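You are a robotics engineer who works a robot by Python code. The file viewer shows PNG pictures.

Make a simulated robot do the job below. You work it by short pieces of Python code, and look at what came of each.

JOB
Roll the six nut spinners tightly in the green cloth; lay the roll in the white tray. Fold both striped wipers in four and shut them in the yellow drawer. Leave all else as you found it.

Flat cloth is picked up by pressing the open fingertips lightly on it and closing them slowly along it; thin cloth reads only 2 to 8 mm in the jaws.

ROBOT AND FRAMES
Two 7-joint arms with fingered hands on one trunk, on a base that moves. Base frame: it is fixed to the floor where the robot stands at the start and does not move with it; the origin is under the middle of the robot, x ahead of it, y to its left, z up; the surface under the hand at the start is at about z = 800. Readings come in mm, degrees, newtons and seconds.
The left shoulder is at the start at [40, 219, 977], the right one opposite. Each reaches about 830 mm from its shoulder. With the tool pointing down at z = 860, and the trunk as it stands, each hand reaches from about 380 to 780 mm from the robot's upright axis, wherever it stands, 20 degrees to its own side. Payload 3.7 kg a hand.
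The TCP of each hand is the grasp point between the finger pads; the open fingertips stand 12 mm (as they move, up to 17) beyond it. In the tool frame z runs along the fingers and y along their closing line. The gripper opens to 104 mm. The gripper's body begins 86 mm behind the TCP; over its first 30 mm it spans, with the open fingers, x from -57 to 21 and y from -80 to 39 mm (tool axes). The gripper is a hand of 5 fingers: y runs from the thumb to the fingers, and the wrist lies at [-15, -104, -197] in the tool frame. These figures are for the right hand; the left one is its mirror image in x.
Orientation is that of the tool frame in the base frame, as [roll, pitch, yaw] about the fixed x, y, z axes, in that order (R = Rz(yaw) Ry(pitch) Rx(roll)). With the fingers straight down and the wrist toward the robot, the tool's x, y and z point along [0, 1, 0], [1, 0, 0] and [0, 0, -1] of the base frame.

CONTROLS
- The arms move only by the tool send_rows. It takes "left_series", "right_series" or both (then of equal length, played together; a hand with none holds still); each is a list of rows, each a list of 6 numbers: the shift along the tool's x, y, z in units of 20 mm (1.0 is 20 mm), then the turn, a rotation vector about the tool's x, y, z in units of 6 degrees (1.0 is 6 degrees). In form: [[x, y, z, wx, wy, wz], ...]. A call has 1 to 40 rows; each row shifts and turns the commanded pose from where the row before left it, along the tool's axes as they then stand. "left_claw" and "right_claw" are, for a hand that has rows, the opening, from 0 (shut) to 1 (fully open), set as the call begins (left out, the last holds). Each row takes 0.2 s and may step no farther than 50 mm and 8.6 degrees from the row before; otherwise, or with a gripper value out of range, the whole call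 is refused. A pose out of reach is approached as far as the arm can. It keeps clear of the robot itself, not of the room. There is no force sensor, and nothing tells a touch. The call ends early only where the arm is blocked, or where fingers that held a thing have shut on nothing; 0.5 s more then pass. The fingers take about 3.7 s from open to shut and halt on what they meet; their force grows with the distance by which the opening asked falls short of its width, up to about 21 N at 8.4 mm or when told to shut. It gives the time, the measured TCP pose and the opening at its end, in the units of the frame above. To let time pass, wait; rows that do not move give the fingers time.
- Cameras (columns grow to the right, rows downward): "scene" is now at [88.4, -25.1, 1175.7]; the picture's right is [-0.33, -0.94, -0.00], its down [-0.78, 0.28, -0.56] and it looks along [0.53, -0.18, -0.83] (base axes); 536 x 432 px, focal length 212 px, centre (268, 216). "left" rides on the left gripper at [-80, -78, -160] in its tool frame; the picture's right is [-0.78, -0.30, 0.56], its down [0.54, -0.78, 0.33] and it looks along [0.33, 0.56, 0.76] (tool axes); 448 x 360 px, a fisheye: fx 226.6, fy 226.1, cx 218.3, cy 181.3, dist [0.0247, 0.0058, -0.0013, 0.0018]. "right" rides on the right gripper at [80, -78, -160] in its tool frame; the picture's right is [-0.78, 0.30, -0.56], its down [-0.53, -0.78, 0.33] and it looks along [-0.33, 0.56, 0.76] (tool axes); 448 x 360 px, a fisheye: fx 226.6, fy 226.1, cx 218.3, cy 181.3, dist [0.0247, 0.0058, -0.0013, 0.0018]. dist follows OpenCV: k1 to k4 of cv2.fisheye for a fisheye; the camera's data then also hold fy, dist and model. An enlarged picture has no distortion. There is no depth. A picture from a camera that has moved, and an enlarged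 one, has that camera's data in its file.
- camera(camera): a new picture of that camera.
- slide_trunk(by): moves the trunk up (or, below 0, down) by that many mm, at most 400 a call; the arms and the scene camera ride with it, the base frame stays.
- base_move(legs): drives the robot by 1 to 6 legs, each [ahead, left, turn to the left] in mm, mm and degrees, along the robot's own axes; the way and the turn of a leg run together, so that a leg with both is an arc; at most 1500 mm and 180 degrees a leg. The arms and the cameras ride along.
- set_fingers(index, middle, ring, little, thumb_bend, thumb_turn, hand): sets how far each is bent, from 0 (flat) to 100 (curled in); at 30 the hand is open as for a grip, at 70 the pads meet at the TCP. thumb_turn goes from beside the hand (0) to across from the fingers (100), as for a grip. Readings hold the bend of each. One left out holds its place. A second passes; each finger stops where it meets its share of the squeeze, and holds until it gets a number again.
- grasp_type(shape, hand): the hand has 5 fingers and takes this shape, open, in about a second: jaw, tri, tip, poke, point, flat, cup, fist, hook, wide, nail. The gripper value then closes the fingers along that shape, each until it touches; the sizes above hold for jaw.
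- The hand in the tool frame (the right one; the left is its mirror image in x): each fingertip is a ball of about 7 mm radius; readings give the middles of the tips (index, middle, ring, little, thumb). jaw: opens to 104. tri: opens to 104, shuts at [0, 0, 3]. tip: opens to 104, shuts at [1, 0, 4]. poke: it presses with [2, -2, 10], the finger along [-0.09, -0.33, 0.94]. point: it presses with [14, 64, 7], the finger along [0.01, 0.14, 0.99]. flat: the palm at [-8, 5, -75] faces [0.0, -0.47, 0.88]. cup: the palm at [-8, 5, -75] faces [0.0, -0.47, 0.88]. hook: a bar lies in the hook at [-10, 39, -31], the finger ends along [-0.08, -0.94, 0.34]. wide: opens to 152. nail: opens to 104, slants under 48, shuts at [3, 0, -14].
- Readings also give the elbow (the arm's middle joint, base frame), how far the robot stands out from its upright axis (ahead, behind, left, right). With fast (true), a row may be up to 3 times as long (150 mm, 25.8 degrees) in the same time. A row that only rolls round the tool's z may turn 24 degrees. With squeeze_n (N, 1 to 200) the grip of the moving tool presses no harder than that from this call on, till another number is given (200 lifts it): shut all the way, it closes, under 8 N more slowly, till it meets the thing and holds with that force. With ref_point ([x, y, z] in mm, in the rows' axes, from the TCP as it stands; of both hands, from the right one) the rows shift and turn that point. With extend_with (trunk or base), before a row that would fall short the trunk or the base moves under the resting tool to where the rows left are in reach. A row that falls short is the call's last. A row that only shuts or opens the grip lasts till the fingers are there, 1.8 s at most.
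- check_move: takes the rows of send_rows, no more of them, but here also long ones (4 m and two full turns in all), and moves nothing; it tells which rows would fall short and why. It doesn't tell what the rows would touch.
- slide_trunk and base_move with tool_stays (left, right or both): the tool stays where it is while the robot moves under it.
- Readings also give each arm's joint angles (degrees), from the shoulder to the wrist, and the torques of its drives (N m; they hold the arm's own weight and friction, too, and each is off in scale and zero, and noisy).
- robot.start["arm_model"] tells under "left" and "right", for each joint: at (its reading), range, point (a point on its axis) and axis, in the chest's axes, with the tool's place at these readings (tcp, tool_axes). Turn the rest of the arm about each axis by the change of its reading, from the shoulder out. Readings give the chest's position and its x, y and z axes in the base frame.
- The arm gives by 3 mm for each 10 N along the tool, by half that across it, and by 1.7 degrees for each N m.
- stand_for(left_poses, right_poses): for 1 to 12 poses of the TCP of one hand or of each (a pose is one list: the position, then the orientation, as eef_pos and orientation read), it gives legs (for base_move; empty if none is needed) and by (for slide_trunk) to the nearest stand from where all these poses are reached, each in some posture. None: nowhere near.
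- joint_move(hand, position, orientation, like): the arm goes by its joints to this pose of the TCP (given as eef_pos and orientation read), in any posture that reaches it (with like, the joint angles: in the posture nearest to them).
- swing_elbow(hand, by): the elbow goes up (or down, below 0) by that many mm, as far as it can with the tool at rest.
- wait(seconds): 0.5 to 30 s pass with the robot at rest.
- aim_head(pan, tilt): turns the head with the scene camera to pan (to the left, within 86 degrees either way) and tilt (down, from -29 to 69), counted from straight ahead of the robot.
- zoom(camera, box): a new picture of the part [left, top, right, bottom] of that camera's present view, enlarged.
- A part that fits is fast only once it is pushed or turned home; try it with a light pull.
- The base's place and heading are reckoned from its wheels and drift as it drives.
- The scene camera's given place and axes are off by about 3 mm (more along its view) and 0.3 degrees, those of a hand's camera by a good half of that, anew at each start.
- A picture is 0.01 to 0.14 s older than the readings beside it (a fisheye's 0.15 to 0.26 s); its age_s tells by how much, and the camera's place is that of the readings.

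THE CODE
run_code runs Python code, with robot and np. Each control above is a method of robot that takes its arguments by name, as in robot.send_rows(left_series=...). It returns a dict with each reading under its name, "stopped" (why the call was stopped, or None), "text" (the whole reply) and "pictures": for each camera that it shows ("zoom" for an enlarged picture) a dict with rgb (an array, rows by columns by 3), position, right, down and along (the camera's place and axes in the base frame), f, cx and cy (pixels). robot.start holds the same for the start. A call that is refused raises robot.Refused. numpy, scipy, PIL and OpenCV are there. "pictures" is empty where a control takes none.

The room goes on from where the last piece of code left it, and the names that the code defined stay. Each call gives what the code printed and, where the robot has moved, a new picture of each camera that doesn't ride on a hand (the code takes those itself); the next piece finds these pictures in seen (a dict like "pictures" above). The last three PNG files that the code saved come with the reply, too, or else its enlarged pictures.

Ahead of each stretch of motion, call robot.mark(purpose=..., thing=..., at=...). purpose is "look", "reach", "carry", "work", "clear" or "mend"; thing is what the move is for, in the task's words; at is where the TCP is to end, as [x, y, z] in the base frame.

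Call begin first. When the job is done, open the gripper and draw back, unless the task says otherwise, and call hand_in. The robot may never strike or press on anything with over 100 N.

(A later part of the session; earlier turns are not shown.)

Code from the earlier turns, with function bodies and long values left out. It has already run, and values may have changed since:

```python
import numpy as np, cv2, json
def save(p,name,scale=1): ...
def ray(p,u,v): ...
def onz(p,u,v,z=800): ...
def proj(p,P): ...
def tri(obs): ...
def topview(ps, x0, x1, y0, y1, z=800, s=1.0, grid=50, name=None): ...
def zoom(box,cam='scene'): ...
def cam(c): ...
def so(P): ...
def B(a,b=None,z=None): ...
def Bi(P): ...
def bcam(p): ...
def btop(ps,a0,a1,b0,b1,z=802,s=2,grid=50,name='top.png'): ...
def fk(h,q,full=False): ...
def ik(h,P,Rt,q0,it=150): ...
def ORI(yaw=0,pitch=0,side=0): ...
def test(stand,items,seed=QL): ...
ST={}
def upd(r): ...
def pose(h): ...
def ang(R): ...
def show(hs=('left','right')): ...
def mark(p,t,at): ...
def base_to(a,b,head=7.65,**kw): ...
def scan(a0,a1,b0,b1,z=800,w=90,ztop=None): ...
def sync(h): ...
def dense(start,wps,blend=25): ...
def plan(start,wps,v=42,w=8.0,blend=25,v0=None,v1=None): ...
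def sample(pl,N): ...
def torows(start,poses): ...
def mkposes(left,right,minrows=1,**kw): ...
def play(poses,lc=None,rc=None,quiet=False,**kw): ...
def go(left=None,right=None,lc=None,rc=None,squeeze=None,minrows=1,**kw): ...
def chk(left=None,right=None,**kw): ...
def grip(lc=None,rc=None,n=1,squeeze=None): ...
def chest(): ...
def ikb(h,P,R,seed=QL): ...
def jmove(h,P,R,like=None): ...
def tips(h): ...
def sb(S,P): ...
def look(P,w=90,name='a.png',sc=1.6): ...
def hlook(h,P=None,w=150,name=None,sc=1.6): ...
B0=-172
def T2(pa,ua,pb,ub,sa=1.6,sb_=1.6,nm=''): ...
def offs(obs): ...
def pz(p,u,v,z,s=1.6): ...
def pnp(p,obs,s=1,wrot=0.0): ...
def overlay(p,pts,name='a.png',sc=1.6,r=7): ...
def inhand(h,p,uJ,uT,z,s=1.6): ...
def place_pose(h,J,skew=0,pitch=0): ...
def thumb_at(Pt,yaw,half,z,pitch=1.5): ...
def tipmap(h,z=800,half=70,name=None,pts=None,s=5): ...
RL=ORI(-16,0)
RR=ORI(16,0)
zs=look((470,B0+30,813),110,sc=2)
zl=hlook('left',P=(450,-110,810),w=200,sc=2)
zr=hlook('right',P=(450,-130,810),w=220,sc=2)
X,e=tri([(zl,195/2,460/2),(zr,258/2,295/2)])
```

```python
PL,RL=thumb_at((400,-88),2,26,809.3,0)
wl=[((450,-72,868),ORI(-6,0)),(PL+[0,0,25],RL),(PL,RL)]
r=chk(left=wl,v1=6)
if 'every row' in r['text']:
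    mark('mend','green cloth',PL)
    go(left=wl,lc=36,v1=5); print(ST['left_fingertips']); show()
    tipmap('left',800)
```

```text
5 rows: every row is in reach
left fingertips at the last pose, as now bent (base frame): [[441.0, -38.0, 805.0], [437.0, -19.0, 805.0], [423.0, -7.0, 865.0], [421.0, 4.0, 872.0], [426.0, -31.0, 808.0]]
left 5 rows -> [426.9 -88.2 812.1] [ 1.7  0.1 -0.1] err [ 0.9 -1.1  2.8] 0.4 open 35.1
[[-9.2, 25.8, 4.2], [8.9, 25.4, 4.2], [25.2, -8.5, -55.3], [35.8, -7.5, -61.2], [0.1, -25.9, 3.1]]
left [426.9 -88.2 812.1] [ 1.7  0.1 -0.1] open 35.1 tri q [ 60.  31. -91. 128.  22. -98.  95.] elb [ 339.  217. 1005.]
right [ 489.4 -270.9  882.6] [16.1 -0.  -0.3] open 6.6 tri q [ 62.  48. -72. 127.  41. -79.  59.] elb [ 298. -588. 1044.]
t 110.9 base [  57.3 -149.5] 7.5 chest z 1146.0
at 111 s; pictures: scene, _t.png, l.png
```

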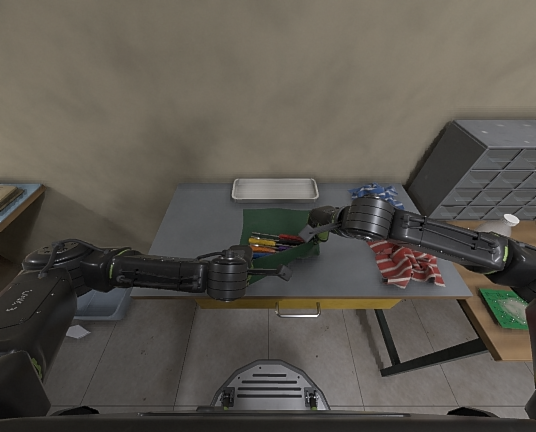

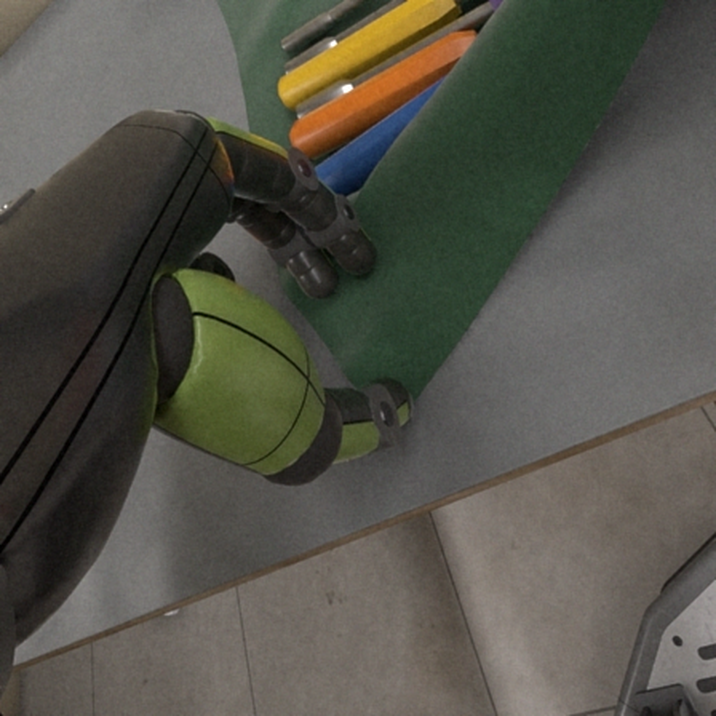

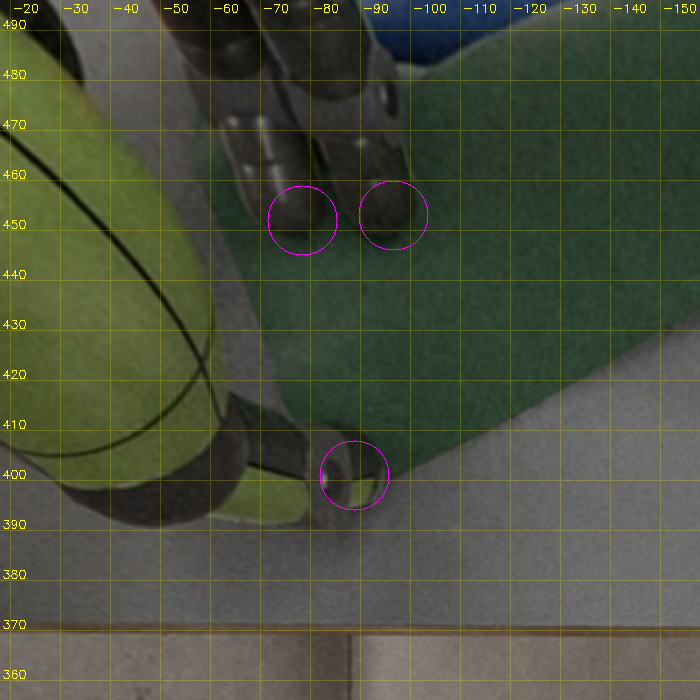

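```python
def gaps(h):
    t=np.array(ST[h+'_fingertips']); return np.round([np.linalg.norm(t[0]-t[4]),np.linalg.norm(t[1]-t[4])],1),t[[0,1,4]].tolist()
mark('mend','green cloth',PL+[8,0,0])
go(left=[(PL+[8,0,0],RL)],lc=16,minrows=4); print(gaps('left'))
zl=hlook('left',w=120,name='a.png')
```

```text
left 4 rows -> [435.  -87.8 810.6] [ 2.1  0.  -0.2] err [ 1.  -0.7  1.3] 0.2 open 12.9
(array([16. , 16.5]), [[-8.4, 8.0, 4.0], [8.9, 7.2, 1.1], [-1.2, -5.8, 0.1]])
at 112 s; pictures: scene, a.png
```

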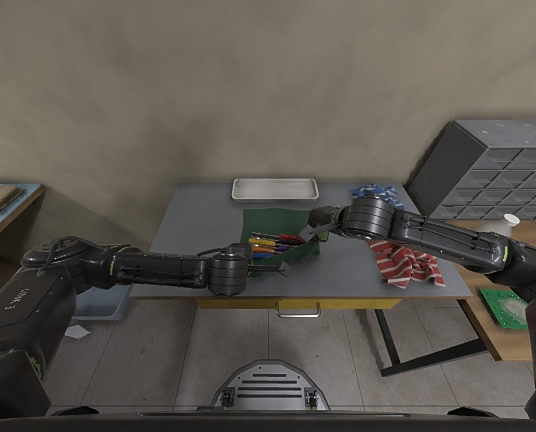

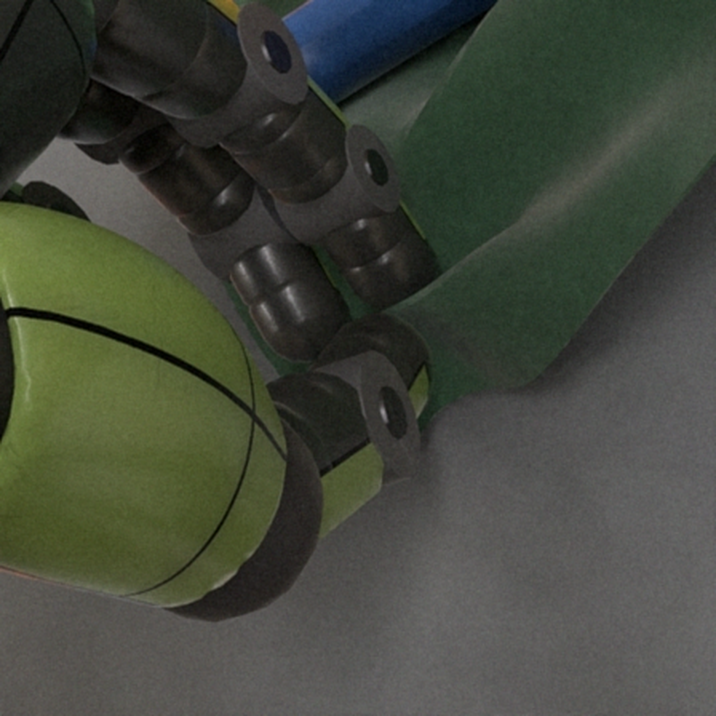

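```python
grip(lc=0,squeeze=20); print(gaps('left'))
zl=hlook('left',w=100,name='a.png')
mark('work','green cloth',(460,-72,850))
go(left=[((440,-84,825),ORI(-2,0)),((460,-72,850),ORI(-12,0))],v=9,blend=8); print(gaps('left'),gaps('right'))
zl=hlook('left',w=160); zs=look((500,B0,823),100,'b.png')
```

```text
left 1 rows -> [434.6 -87.6 811.2] [ 2.1  0.  -0.1] err [ 0.6 -0.5  1.9] 0.1 open 3.1
(array([14.8, 10.8]), [[-9.9, 5.6, 3.0], [9.8, 1.7, 1.2], [0.8, -4.3, 0.7]])
left 6 rows -> [461.  -72.4 851. ] [-12.   -0.2  -0.1] err [ 1.  -0.4  1. ] 0.2 open 0.0
(array([12.4, 12.3]), [[-1.0, 8.5, 4.7], [9.9, -6.2, -0.8], [-1.9, -3.2, 0.7]]) (array([16.6, 16.8]), [[9.4, 10.8, 2.8], [-9.6, 7.9, 1.8], [2.2, -3.8, -0.5]])
at 115 s; pictures: scene, a.png, l.png, b.png
```

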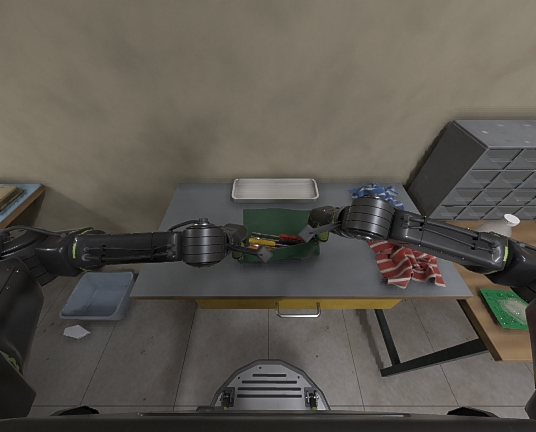

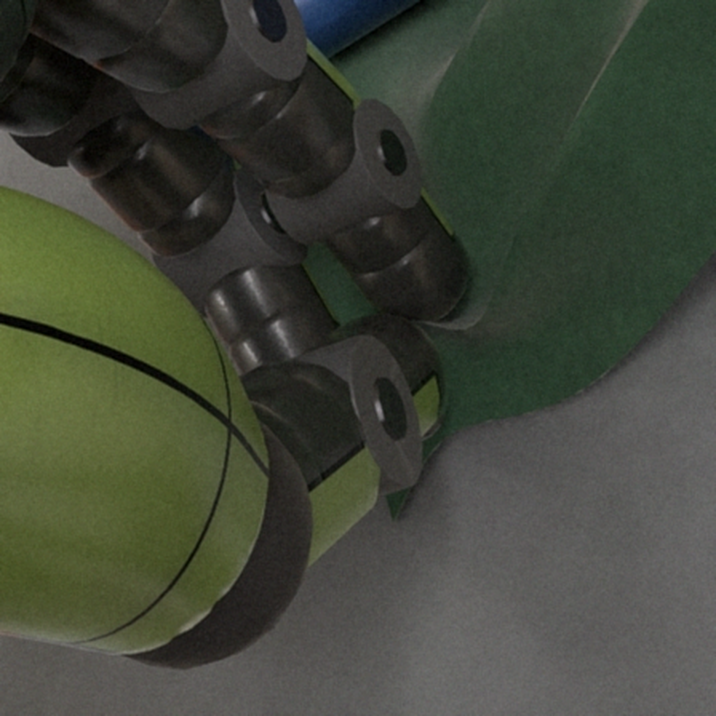

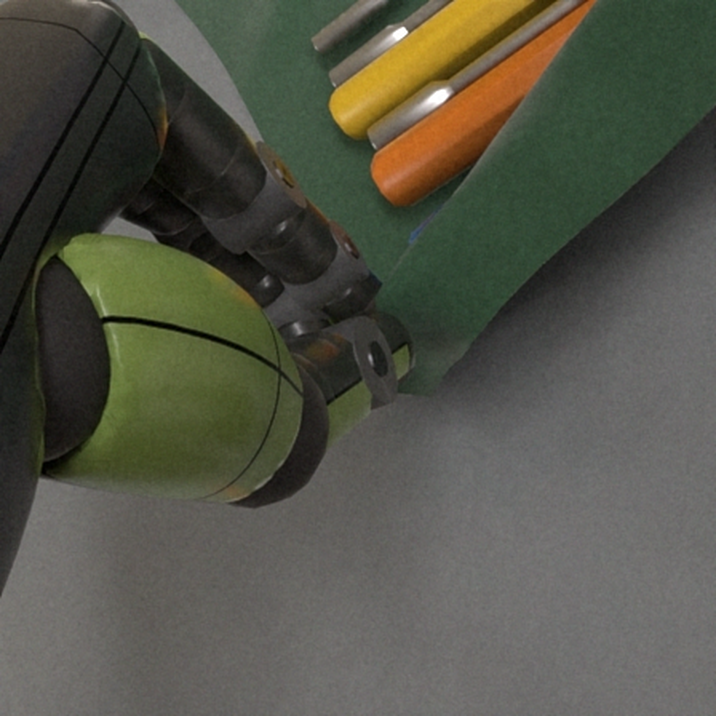

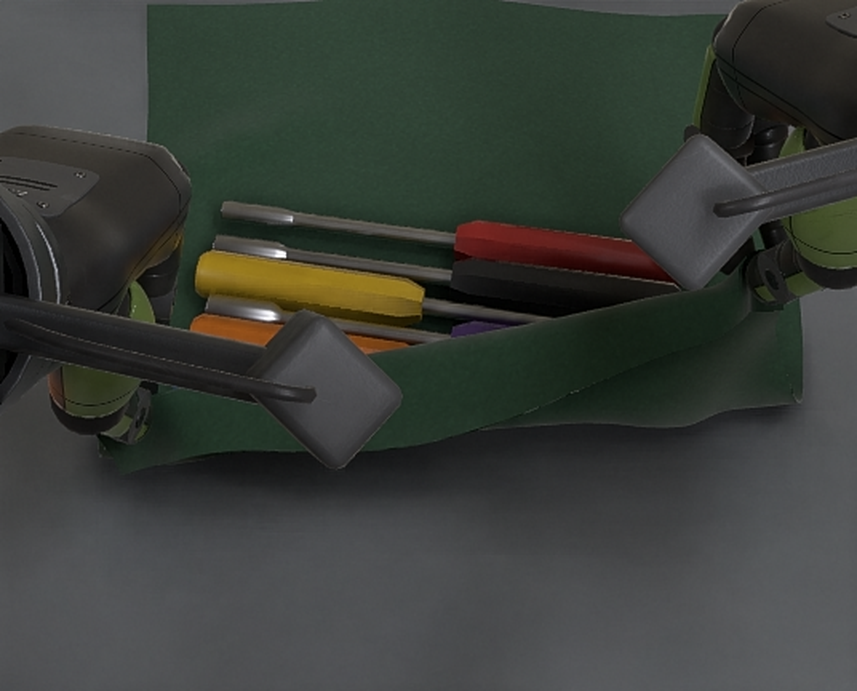

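```python
mark('work','green cloth',(535,-66,862))
go(left=[((495,-68,863),ORI(-14,0)),((535,-66,862),ORI(-16,0))],right=[((510,-271,878),RR),((535,-271,868),RR)],v=8); print(gaps('left'),gaps('right'))
zl=hlook('left',w=260); zr=hlook('right',w=260); zs=look((520,B0,823),100)
```

```text
left 10 rows -> [535.7 -66.6 862.5] [-16.   -0.1  -0.1] err [ 0.7 -0.6  0.5] 0.1 open 0.0
right 10 rows -> [ 535.9 -271.1  867.9] [16.1 -0.  -0.2] err [ 0.9 -0.1 -0.1] 0.2 open 6.6
(array([12.4, 12.4]), [[-1.0, 8.5, 4.7], [10.0, -6.5, -0.8], [-1.9, -3.2, 0.7]]) (array([16.6, 16.8]), [[9.4, 10.8, 2.8], [-9.6, 7.9, 1.8], [2.2, -3.8, -0.5]])
at 117 s; pictures: scene, l.png, r.png, a.png
```

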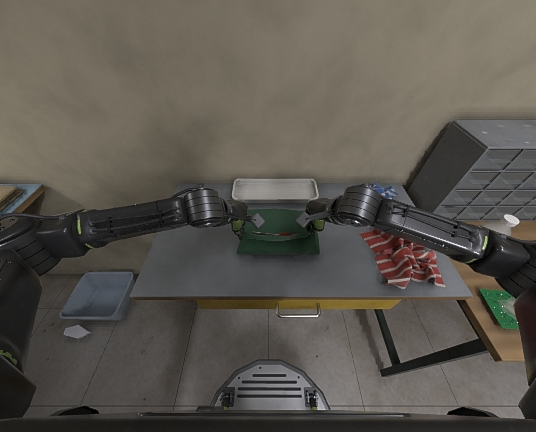

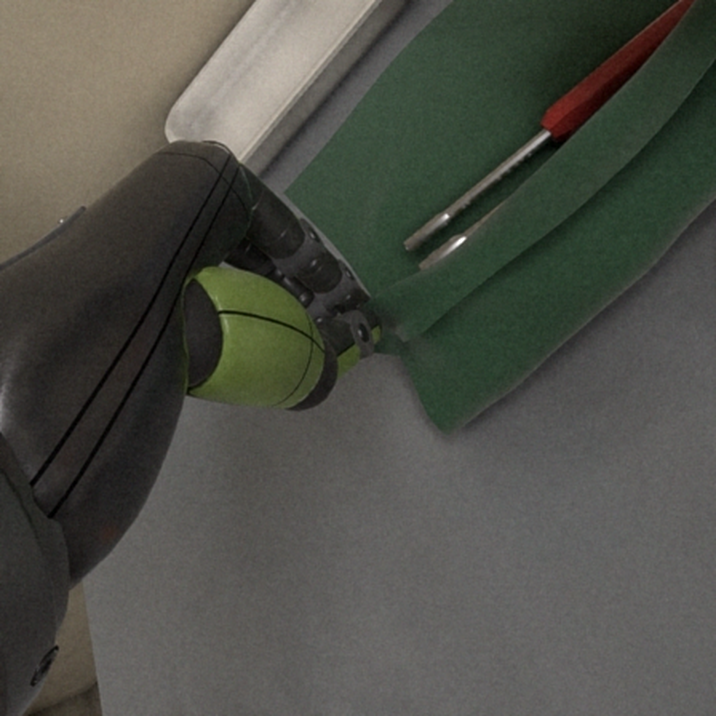

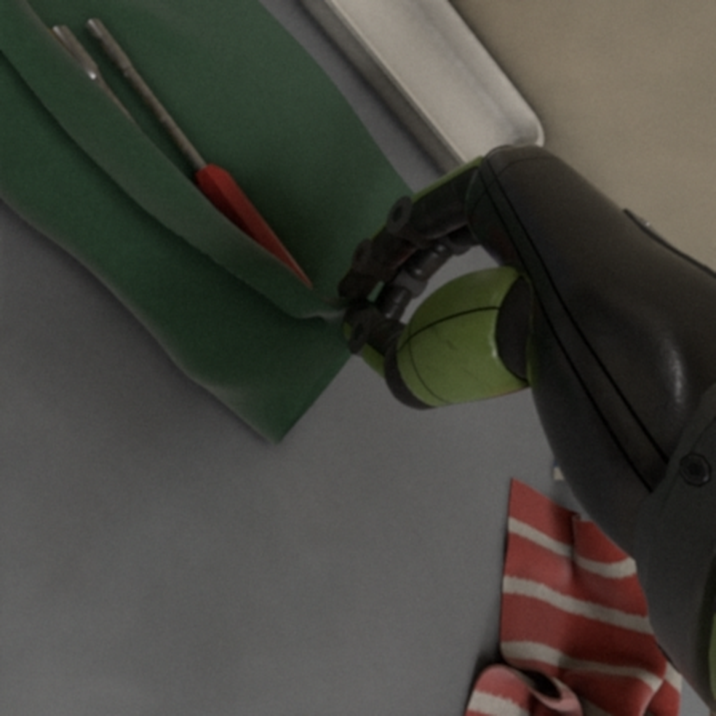

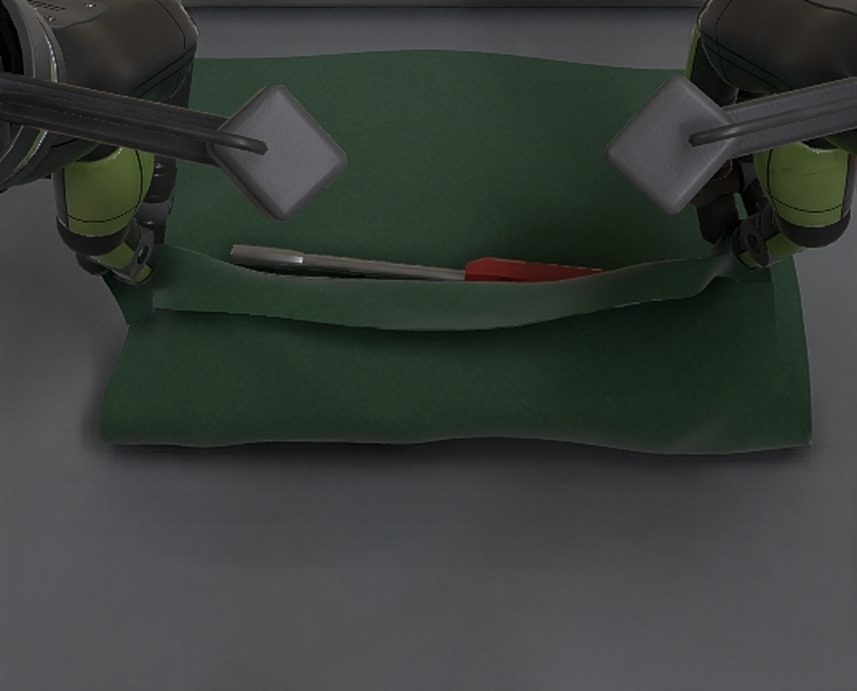

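```python
mark('work','green cloth',(572,-64,872))
go(left=[((572,-64,872),ORI(-16,0))],right=[((572,-272,872),RR)],v=7); print(gaps('left'),gaps('right'))
zl=hlook('left',w=260); zr=hlook('right',w=260); zs=look((540,B0,823),100)
```

```text
left 6 rows -> [572.7 -65.4 872.8] [-16.   -0.1  -0.1] err [ 0.7 -1.4  0.8] 0.1 open 0.0
right 6 rows -> [ 572.8 -272.   872.3] [16.1 -0.  -0.2] err [0.8 0.  0.3] 0.2 open 6.6
(array([12.4, 12.4]), [[-1.0, 8.5, 4.7], [10.0, -6.5, -0.8], [-1.9, -3.2, 0.7]]) (array([16.6, 16.8]), [[9.4, 10.8, 2.8], [-9.6, 7.9, 1.8], [2.2, -3.8, -0.5]])
at 119 s; pictures: scene, l.png, r.png, a.png
```

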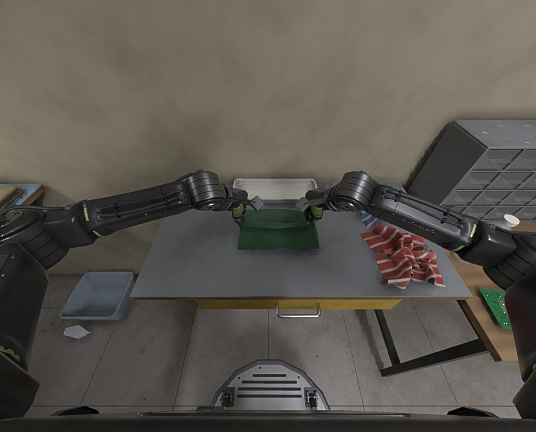

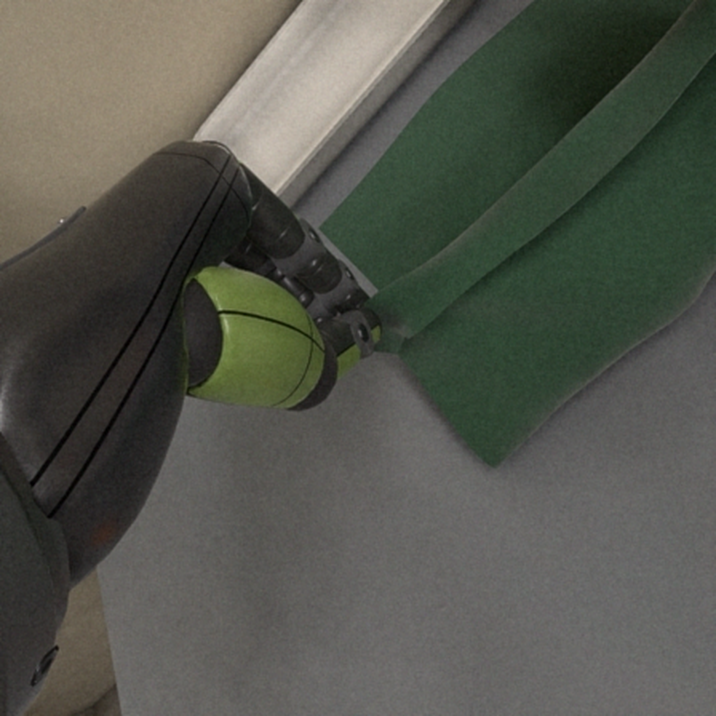

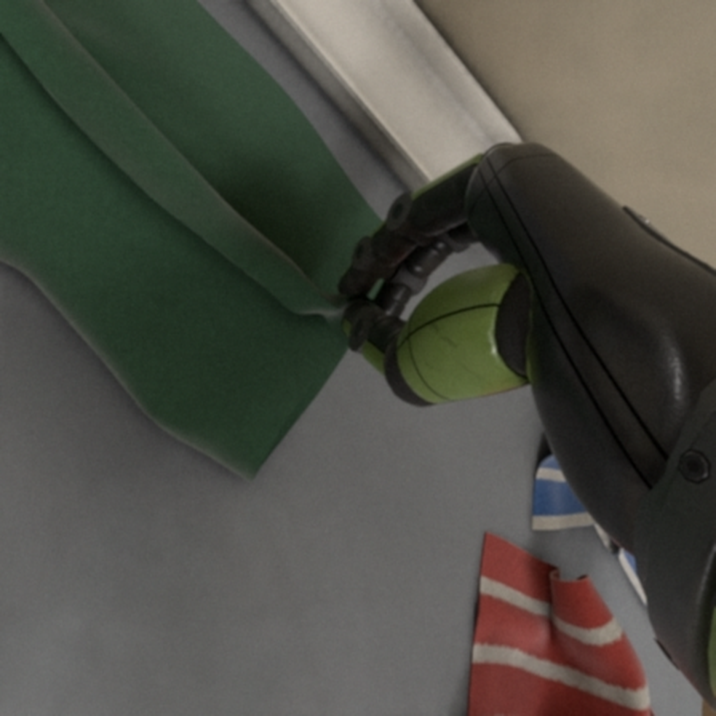

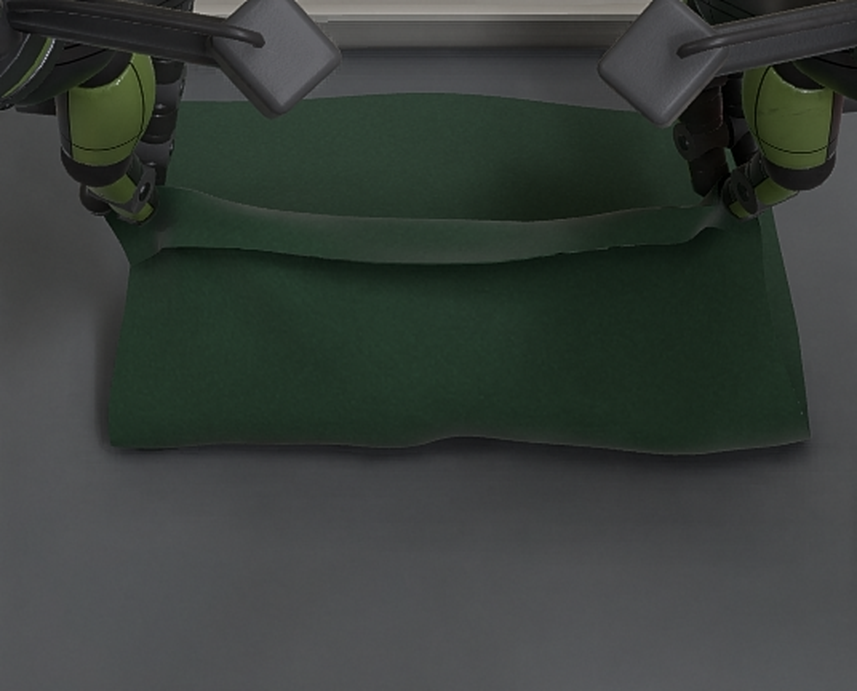

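```python
for u,v in [(110,443),(300,446),(460,437),(680,453),(808,438)]: print('bight',np.round(pz(zs,u,v,812),1))
for u,v in [(180,101),(420,93),(640,110)]: print('far',np.round(pz(zs,u,v,801),1))
T2(zs,(112,443),zl,(494,462),nm='bight L')
for u,v in [(430,219),(430,263)]: print(np.round(pz(zs,u,v,858),1))
print(tips('left')[[0,4]],tips('right')[[0,1,4]])
save(cam('left'),'l.png',2); save(cam('right'),'r.png',2)
```

```text
bight [509.1 -56.5 812. ]
bight [ 507.8 -123.6  812. ]
bight [ 511.6 -180.1  812. ]
bight [ 504.9 -257.1  812. ]
bight [ 511.1 -303.1  812. ]
far [686.  -68.1 801. ]
far [ 690.7 -169.5  801. ]
far [ 680.7 -261.8  801. ]
bight L [514.6 -56.4 803. ] [0.7 0.7]
[ 573.5 -169.7  858. ]
[ 553.5 -169.3  858. ]
[[580.57617459 -68.72223139 868.08692438]
 [569.08794248 -66.36761712 872.1089033 ]] [[ 580.55467647 -259.9479026   869.46720494]
 [ 583.05302338 -279.0012811   870.53352122]
 [ 568.5303246  -270.91369434  872.79231752]]
at 119 s; pictures: l.png, r.png
```

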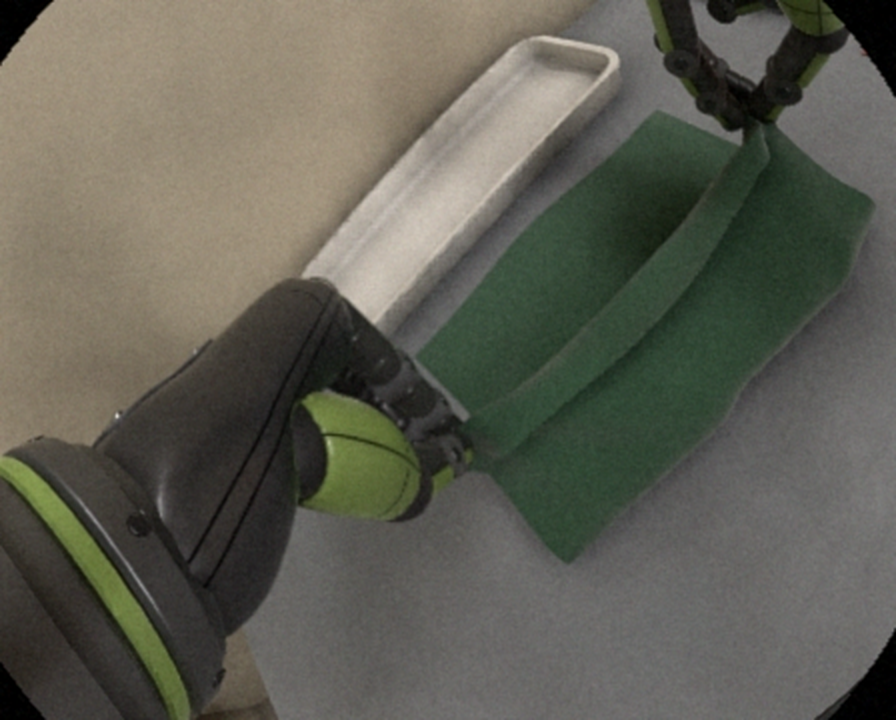

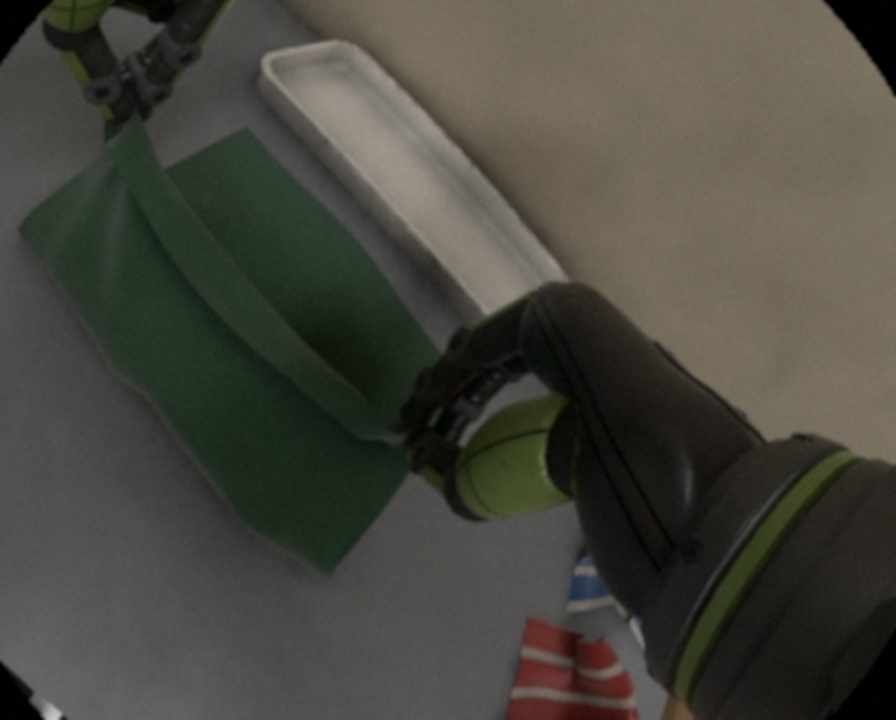

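```python
mark('work','green cloth',(594,-62,822))
go(left=[((592,-63,850),ORI(-16,-5)),((595,-62,822),ORI(-16,-10))],right=[((592,-273,850),ORI(16,-5)),((594,-274,823),ORI(16,-10))],v=7,blend=14); print(gaps('left'),gaps('right'))
zl=hlook('left',w=260); zr=hlook('right',w=260); zs=look((560,B0,823),100)
```

```text
left 9 rows -> [595.3 -62.8 823.1] [-16.1  -9.8  -0.3] err [ 0.3 -0.8  1.1] 0.4 open 0.0
right 9 rows -> [ 594.4 -273.8  823.3] [ 16.3 -10.   -0.2] err [0.4 0.2 0.3] 0.4 open 6.6
(array([12.4, 12.4]), [[-1.0, 8.5, 4.7], [10.0, -6.5, -0.8], [-1.9, -3.2, 0.7]]) (array([16.6, 16.8]), [[9.4, 10.8, 2.8], [-9.6, 7.9, 1.8], [2.2, -3.8, -0.5]])
at 121 s; pictures: scene, l.png, r.png, a.png
```

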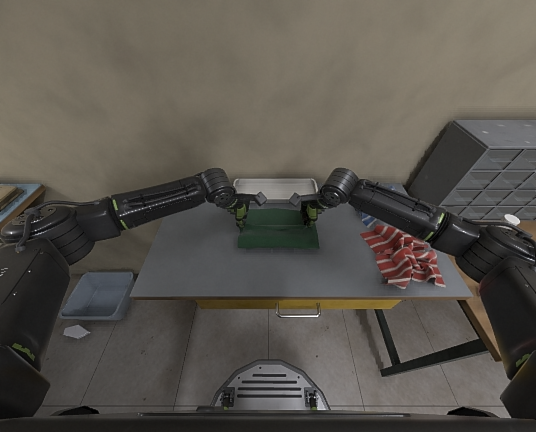

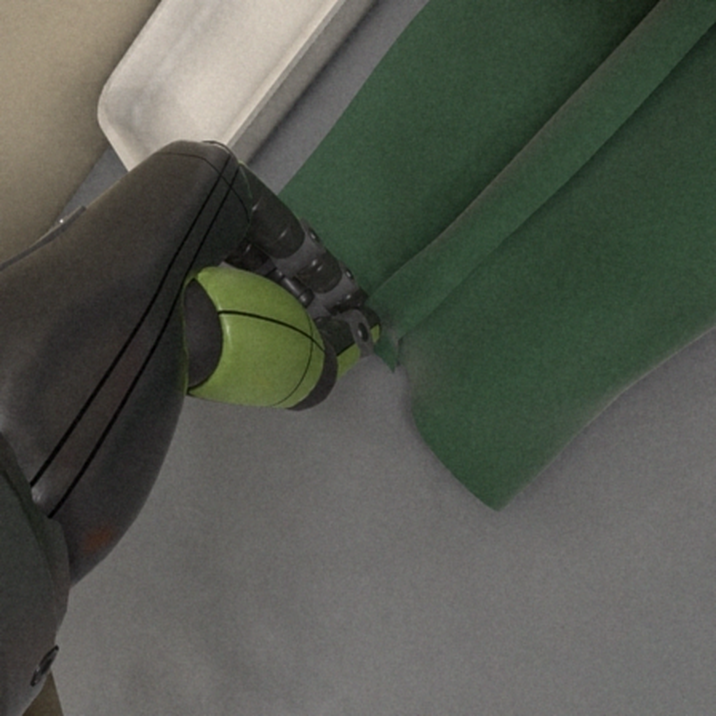

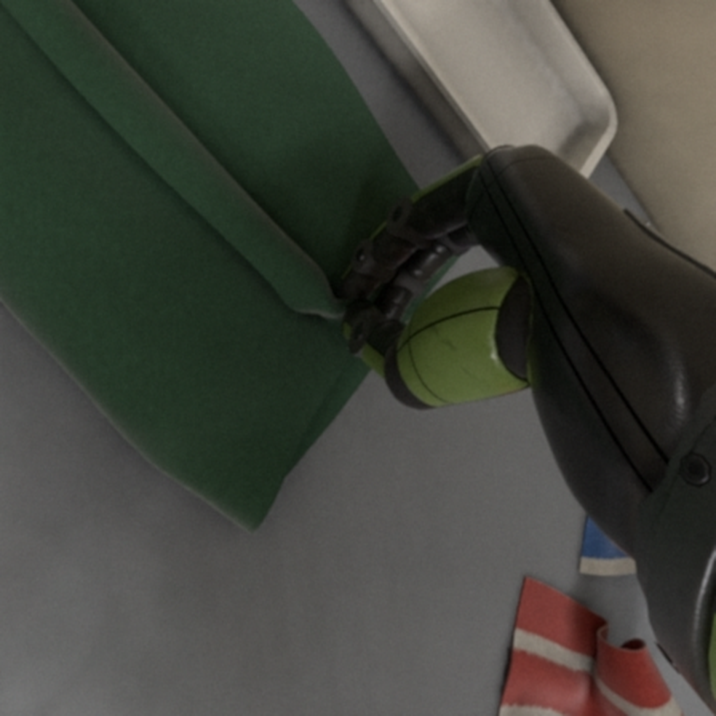

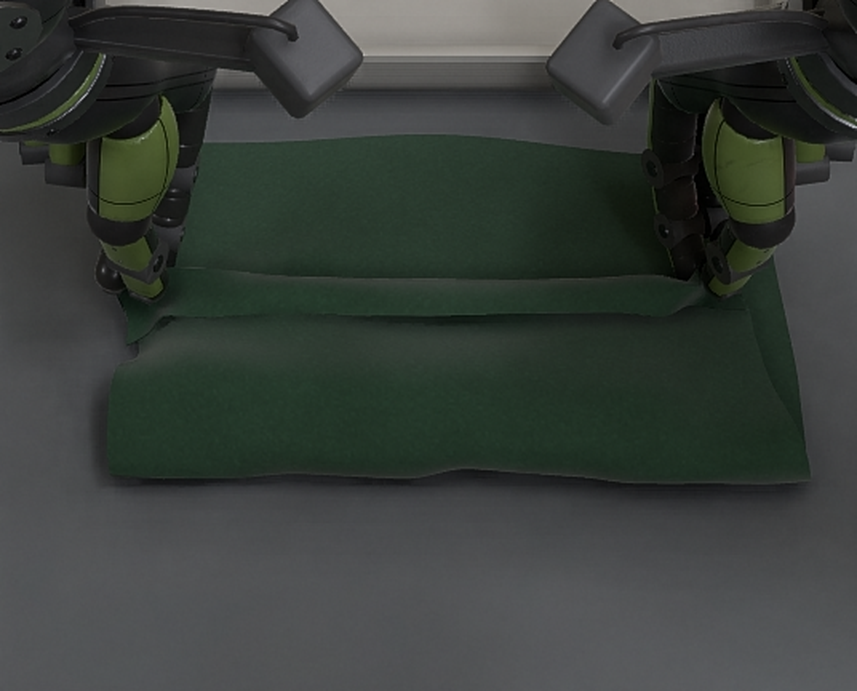

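```python
mark('work','green cloth',(574,-61,816))
go(left=[((592,-61,815.5),ORI(-16,-10)),((574,-61,815.5),ORI(-16,-10))],right=[((591,-275,817),ORI(16,-10)),((573,-275,817),ORI(16,-10))],v=5,blend=4); print(gaps('left'),gaps('right'))
zl=hlook('left',w=260); zr=hlook('right',w=260); zs=look((560,B0,823),100)
for u,v in [(110,443)]: pass
```

```text
left 5 rows -> [575.2 -62.  816.1] [-16.   -9.8  -0.3] err [ 1.2 -1.   0.6] 0.4 open 0.0
right 5 rows -> [ 573.4 -274.9  817.9] [16.2 -9.9 -0.1] err [0.4 0.1 0.9] 0.3 open 6.6
(array([12.4, 12.4]), [[-1.0, 8.5, 4.7], [10.0, -6.5, -0.8], [-1.9, -3.2, 0.7]]) (array([16.6, 16.8]), [[9.4, 10.8, 2.8], [-9.6, 7.9, 1.8], [2.2, -3.8, -0.5]])
at 123 s; pictures: scene, l.png, r.png, a.png
```

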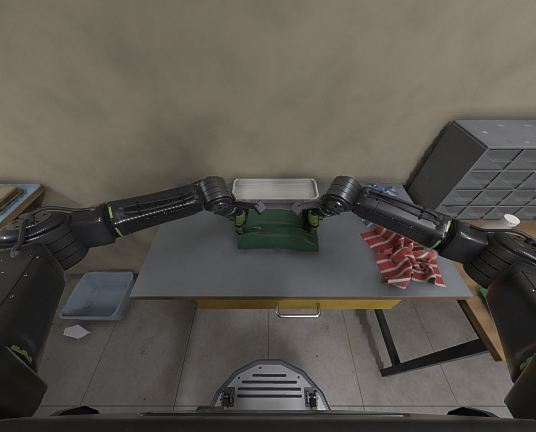

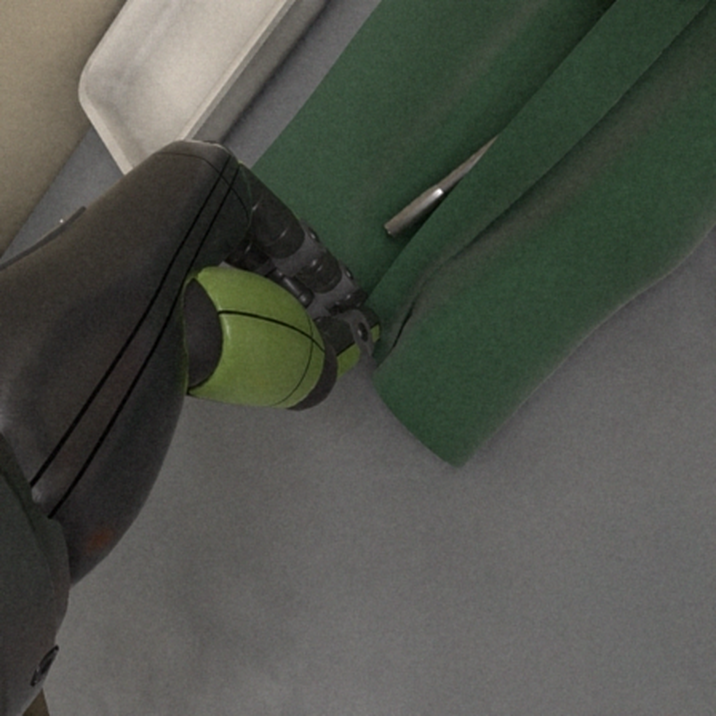

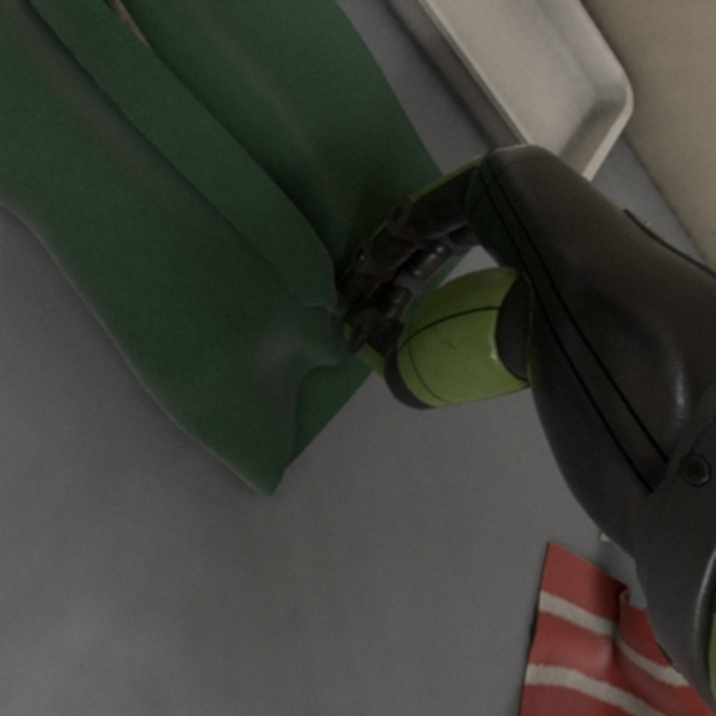

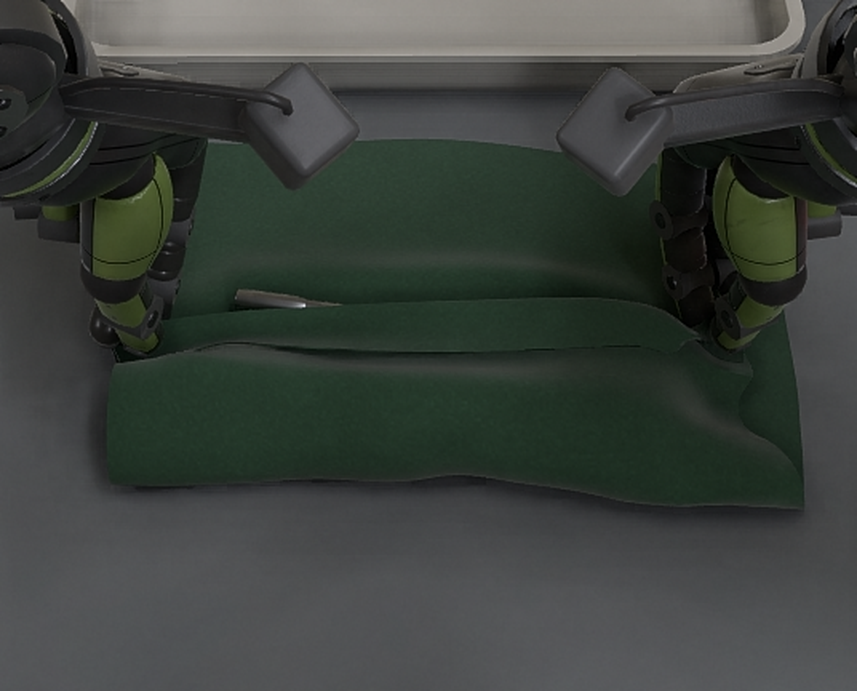

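```python
mark('mend','green cloth',(607,-62,818))
go(left=[((585,-62,838),ORI(-16,-10)),((606,-62,834),ORI(-16,-14)),((608,-62,819),ORI(-16,-16))],right=[((585,-275,838),ORI(16,-10)),((604,-275,834),ORI(16,-14)),((606,-275,820),ORI(16,-16))],v=8,blend=8); print(gaps('left'),gaps('right'))
zl=hlook('left',w=260); zr=hlook('right',w=260); zs=look((560,B0,823),100)
```

```text
left 8 rows -> [608.6 -63.  819.1] [-16.  -16.   -0.3] err [ 0.6 -1.   0.1] 0.3 open 0.0
right 8 rows -> [ 607.1 -275.3  820.5] [ 15.8 -16.1   0. ] err [ 1.1 -0.3  0.5] 0.3 open 6.6
(array([12.4, 12.4]), [[-1.0, 8.5, 4.7], [10.0, -6.5, -0.8], [-1.9, -3.2, 0.7]]) (array([16.6, 16.8]), [[9.4, 10.8, 2.8], [-9.6, 7.9, 1.8], [2.2, -3.8, -0.5]])
at 125 s; pictures: scene, l.png, r.png, a.png
```

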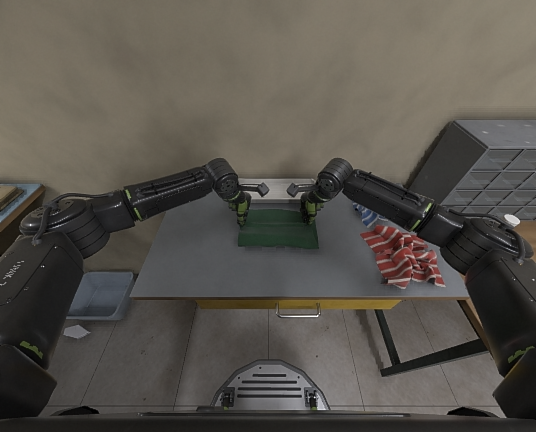

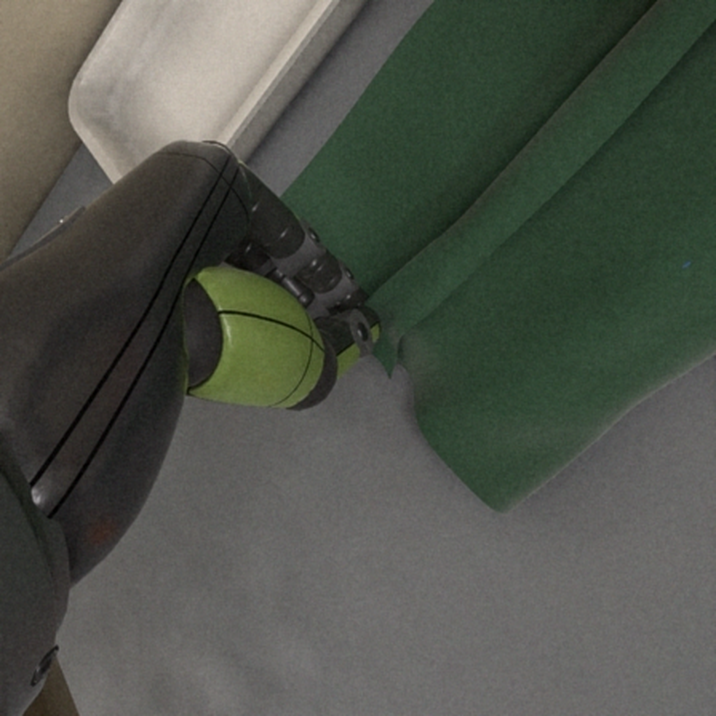

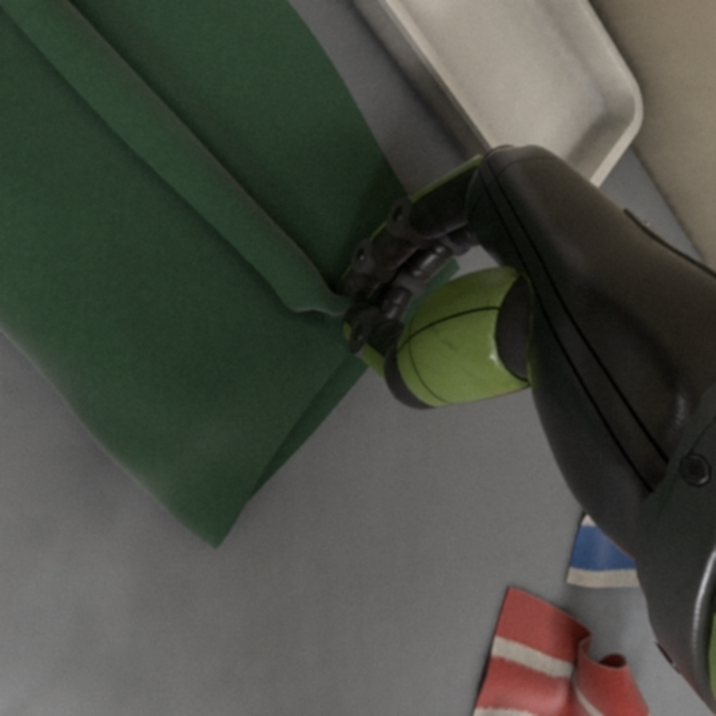

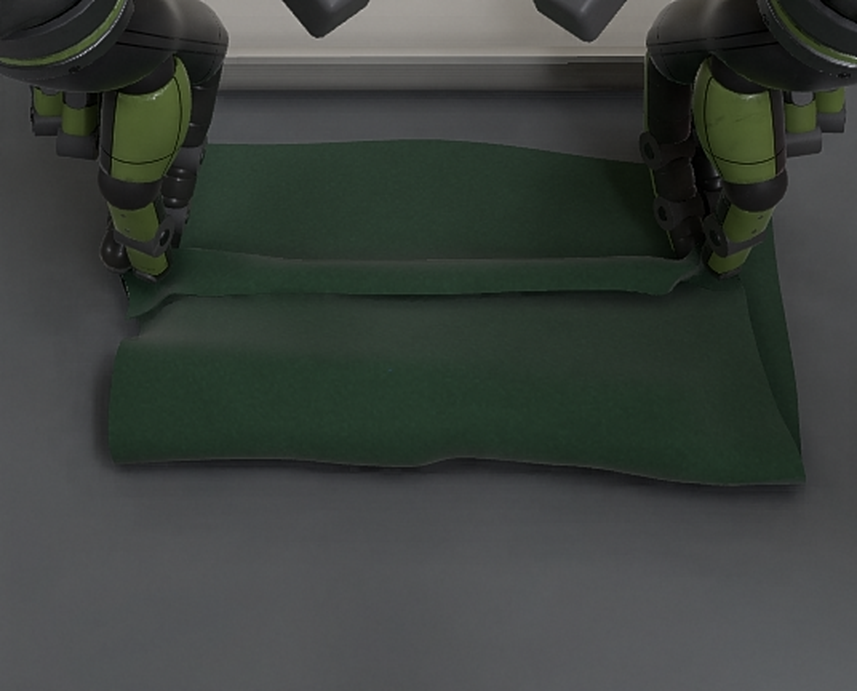

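```python
mark('clear','green cloth',(620,-62,880))
grip(lc=22,rc=22)
go(left=[((616,-58,845),ORI(-18,-14)),((625,-30,885),ORI(-40,-4))],right=[((614,-279,845),ORI(18,-14)),((560,-330,890),ORI(16,0))],v=25,v0=10)
zl=hlook('left',P=(570,-150,820),w=260); zr=hlook('right',P=(570,-200,820),w=260); zs=look((580,B0,823),100)
```

```text
left 1 rows -> [608.5 -62.9 819.2] [-16.  -15.9  -0.3] err [ 0.5 -0.9  0.2] 0.3 open 24.6
right 1 rows -> [ 607.1 -275.3  820.6] [ 15.7 -16.   -0.1] err [ 1.1 -0.3  0.6] 0.3 open 23.4
left 5 rows -> [624.7 -30.7 885.9] [-39.9  -4.    0.2] err [-0.3 -0.7  0.9] 0.2 open 24.6
right 5 rows -> [ 560.7 -330.   890.7] [16.  -0.2 -0.4] err [0.7 0.  0.7] 0.4 open 23.4
at 128 s; pictures: scene, l.png, r.png, a.png
```

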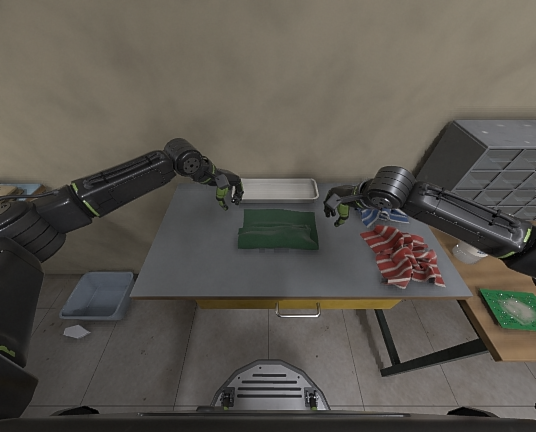

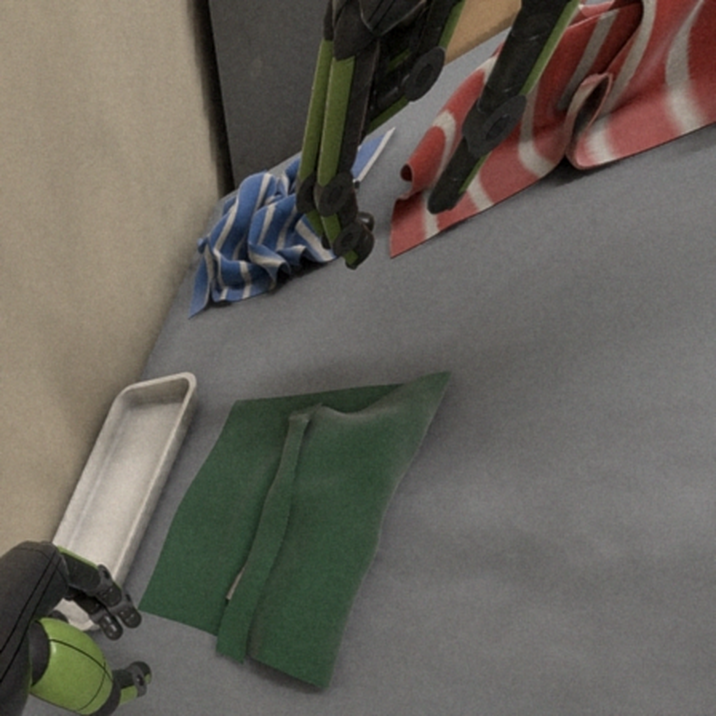

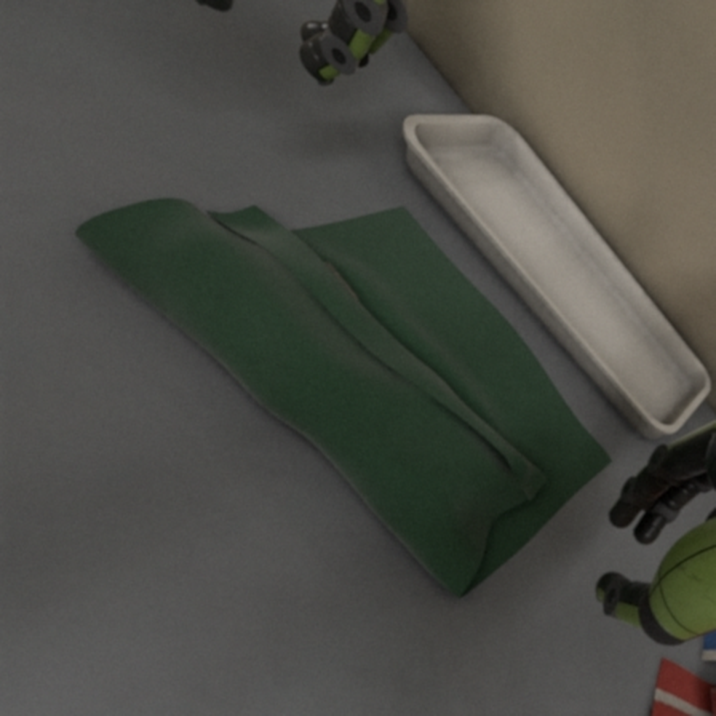

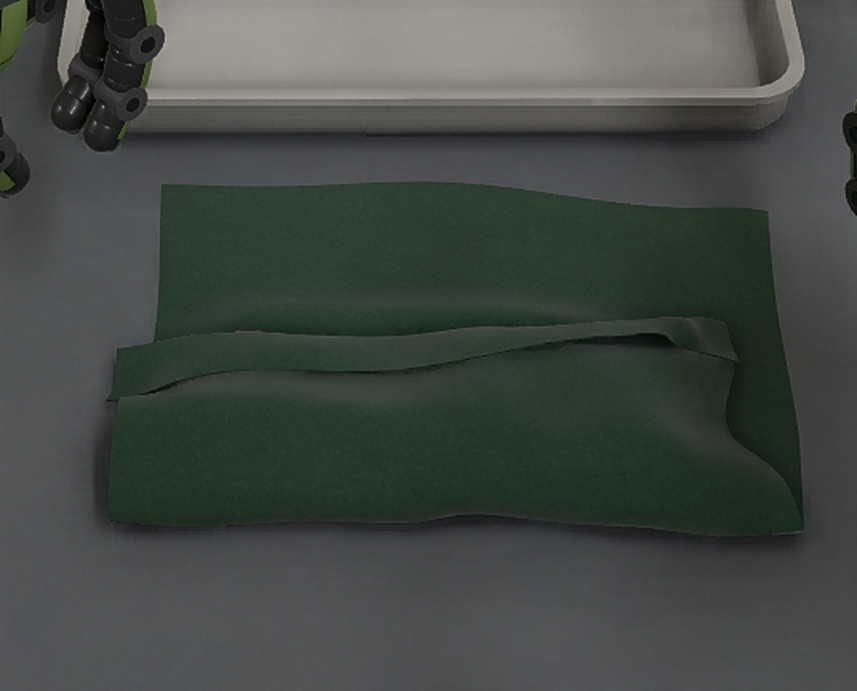

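```python
btop(scan(480,720,-320,-40),480,730,-330,-30,z=812,s=3,grid=20,name='b.png')
mark('reach','green cloth',(440,-177,790))
upd(robot.grasp_type(shape='flat',hand='right'))
print(ST['right_fingertips'],ST['right_bend'])
zl=hlook('left',P=pose('right')[0]+[40,0,50],w=220); zr=hlook('right',w=400)
```

```text
[[11.0, 91.9, -19.9], [-10.7, 104.2, -18.0], [-32.8, 91.8, -17.5], [-54.6, 66.8, -27.9], [43.7, 55.4, -46.9]] [5.0, 2.0, 6.0, 15.0, 34.0, 7.0]
at 129 s; pictures: scene, b.png, l.png, r.png
```

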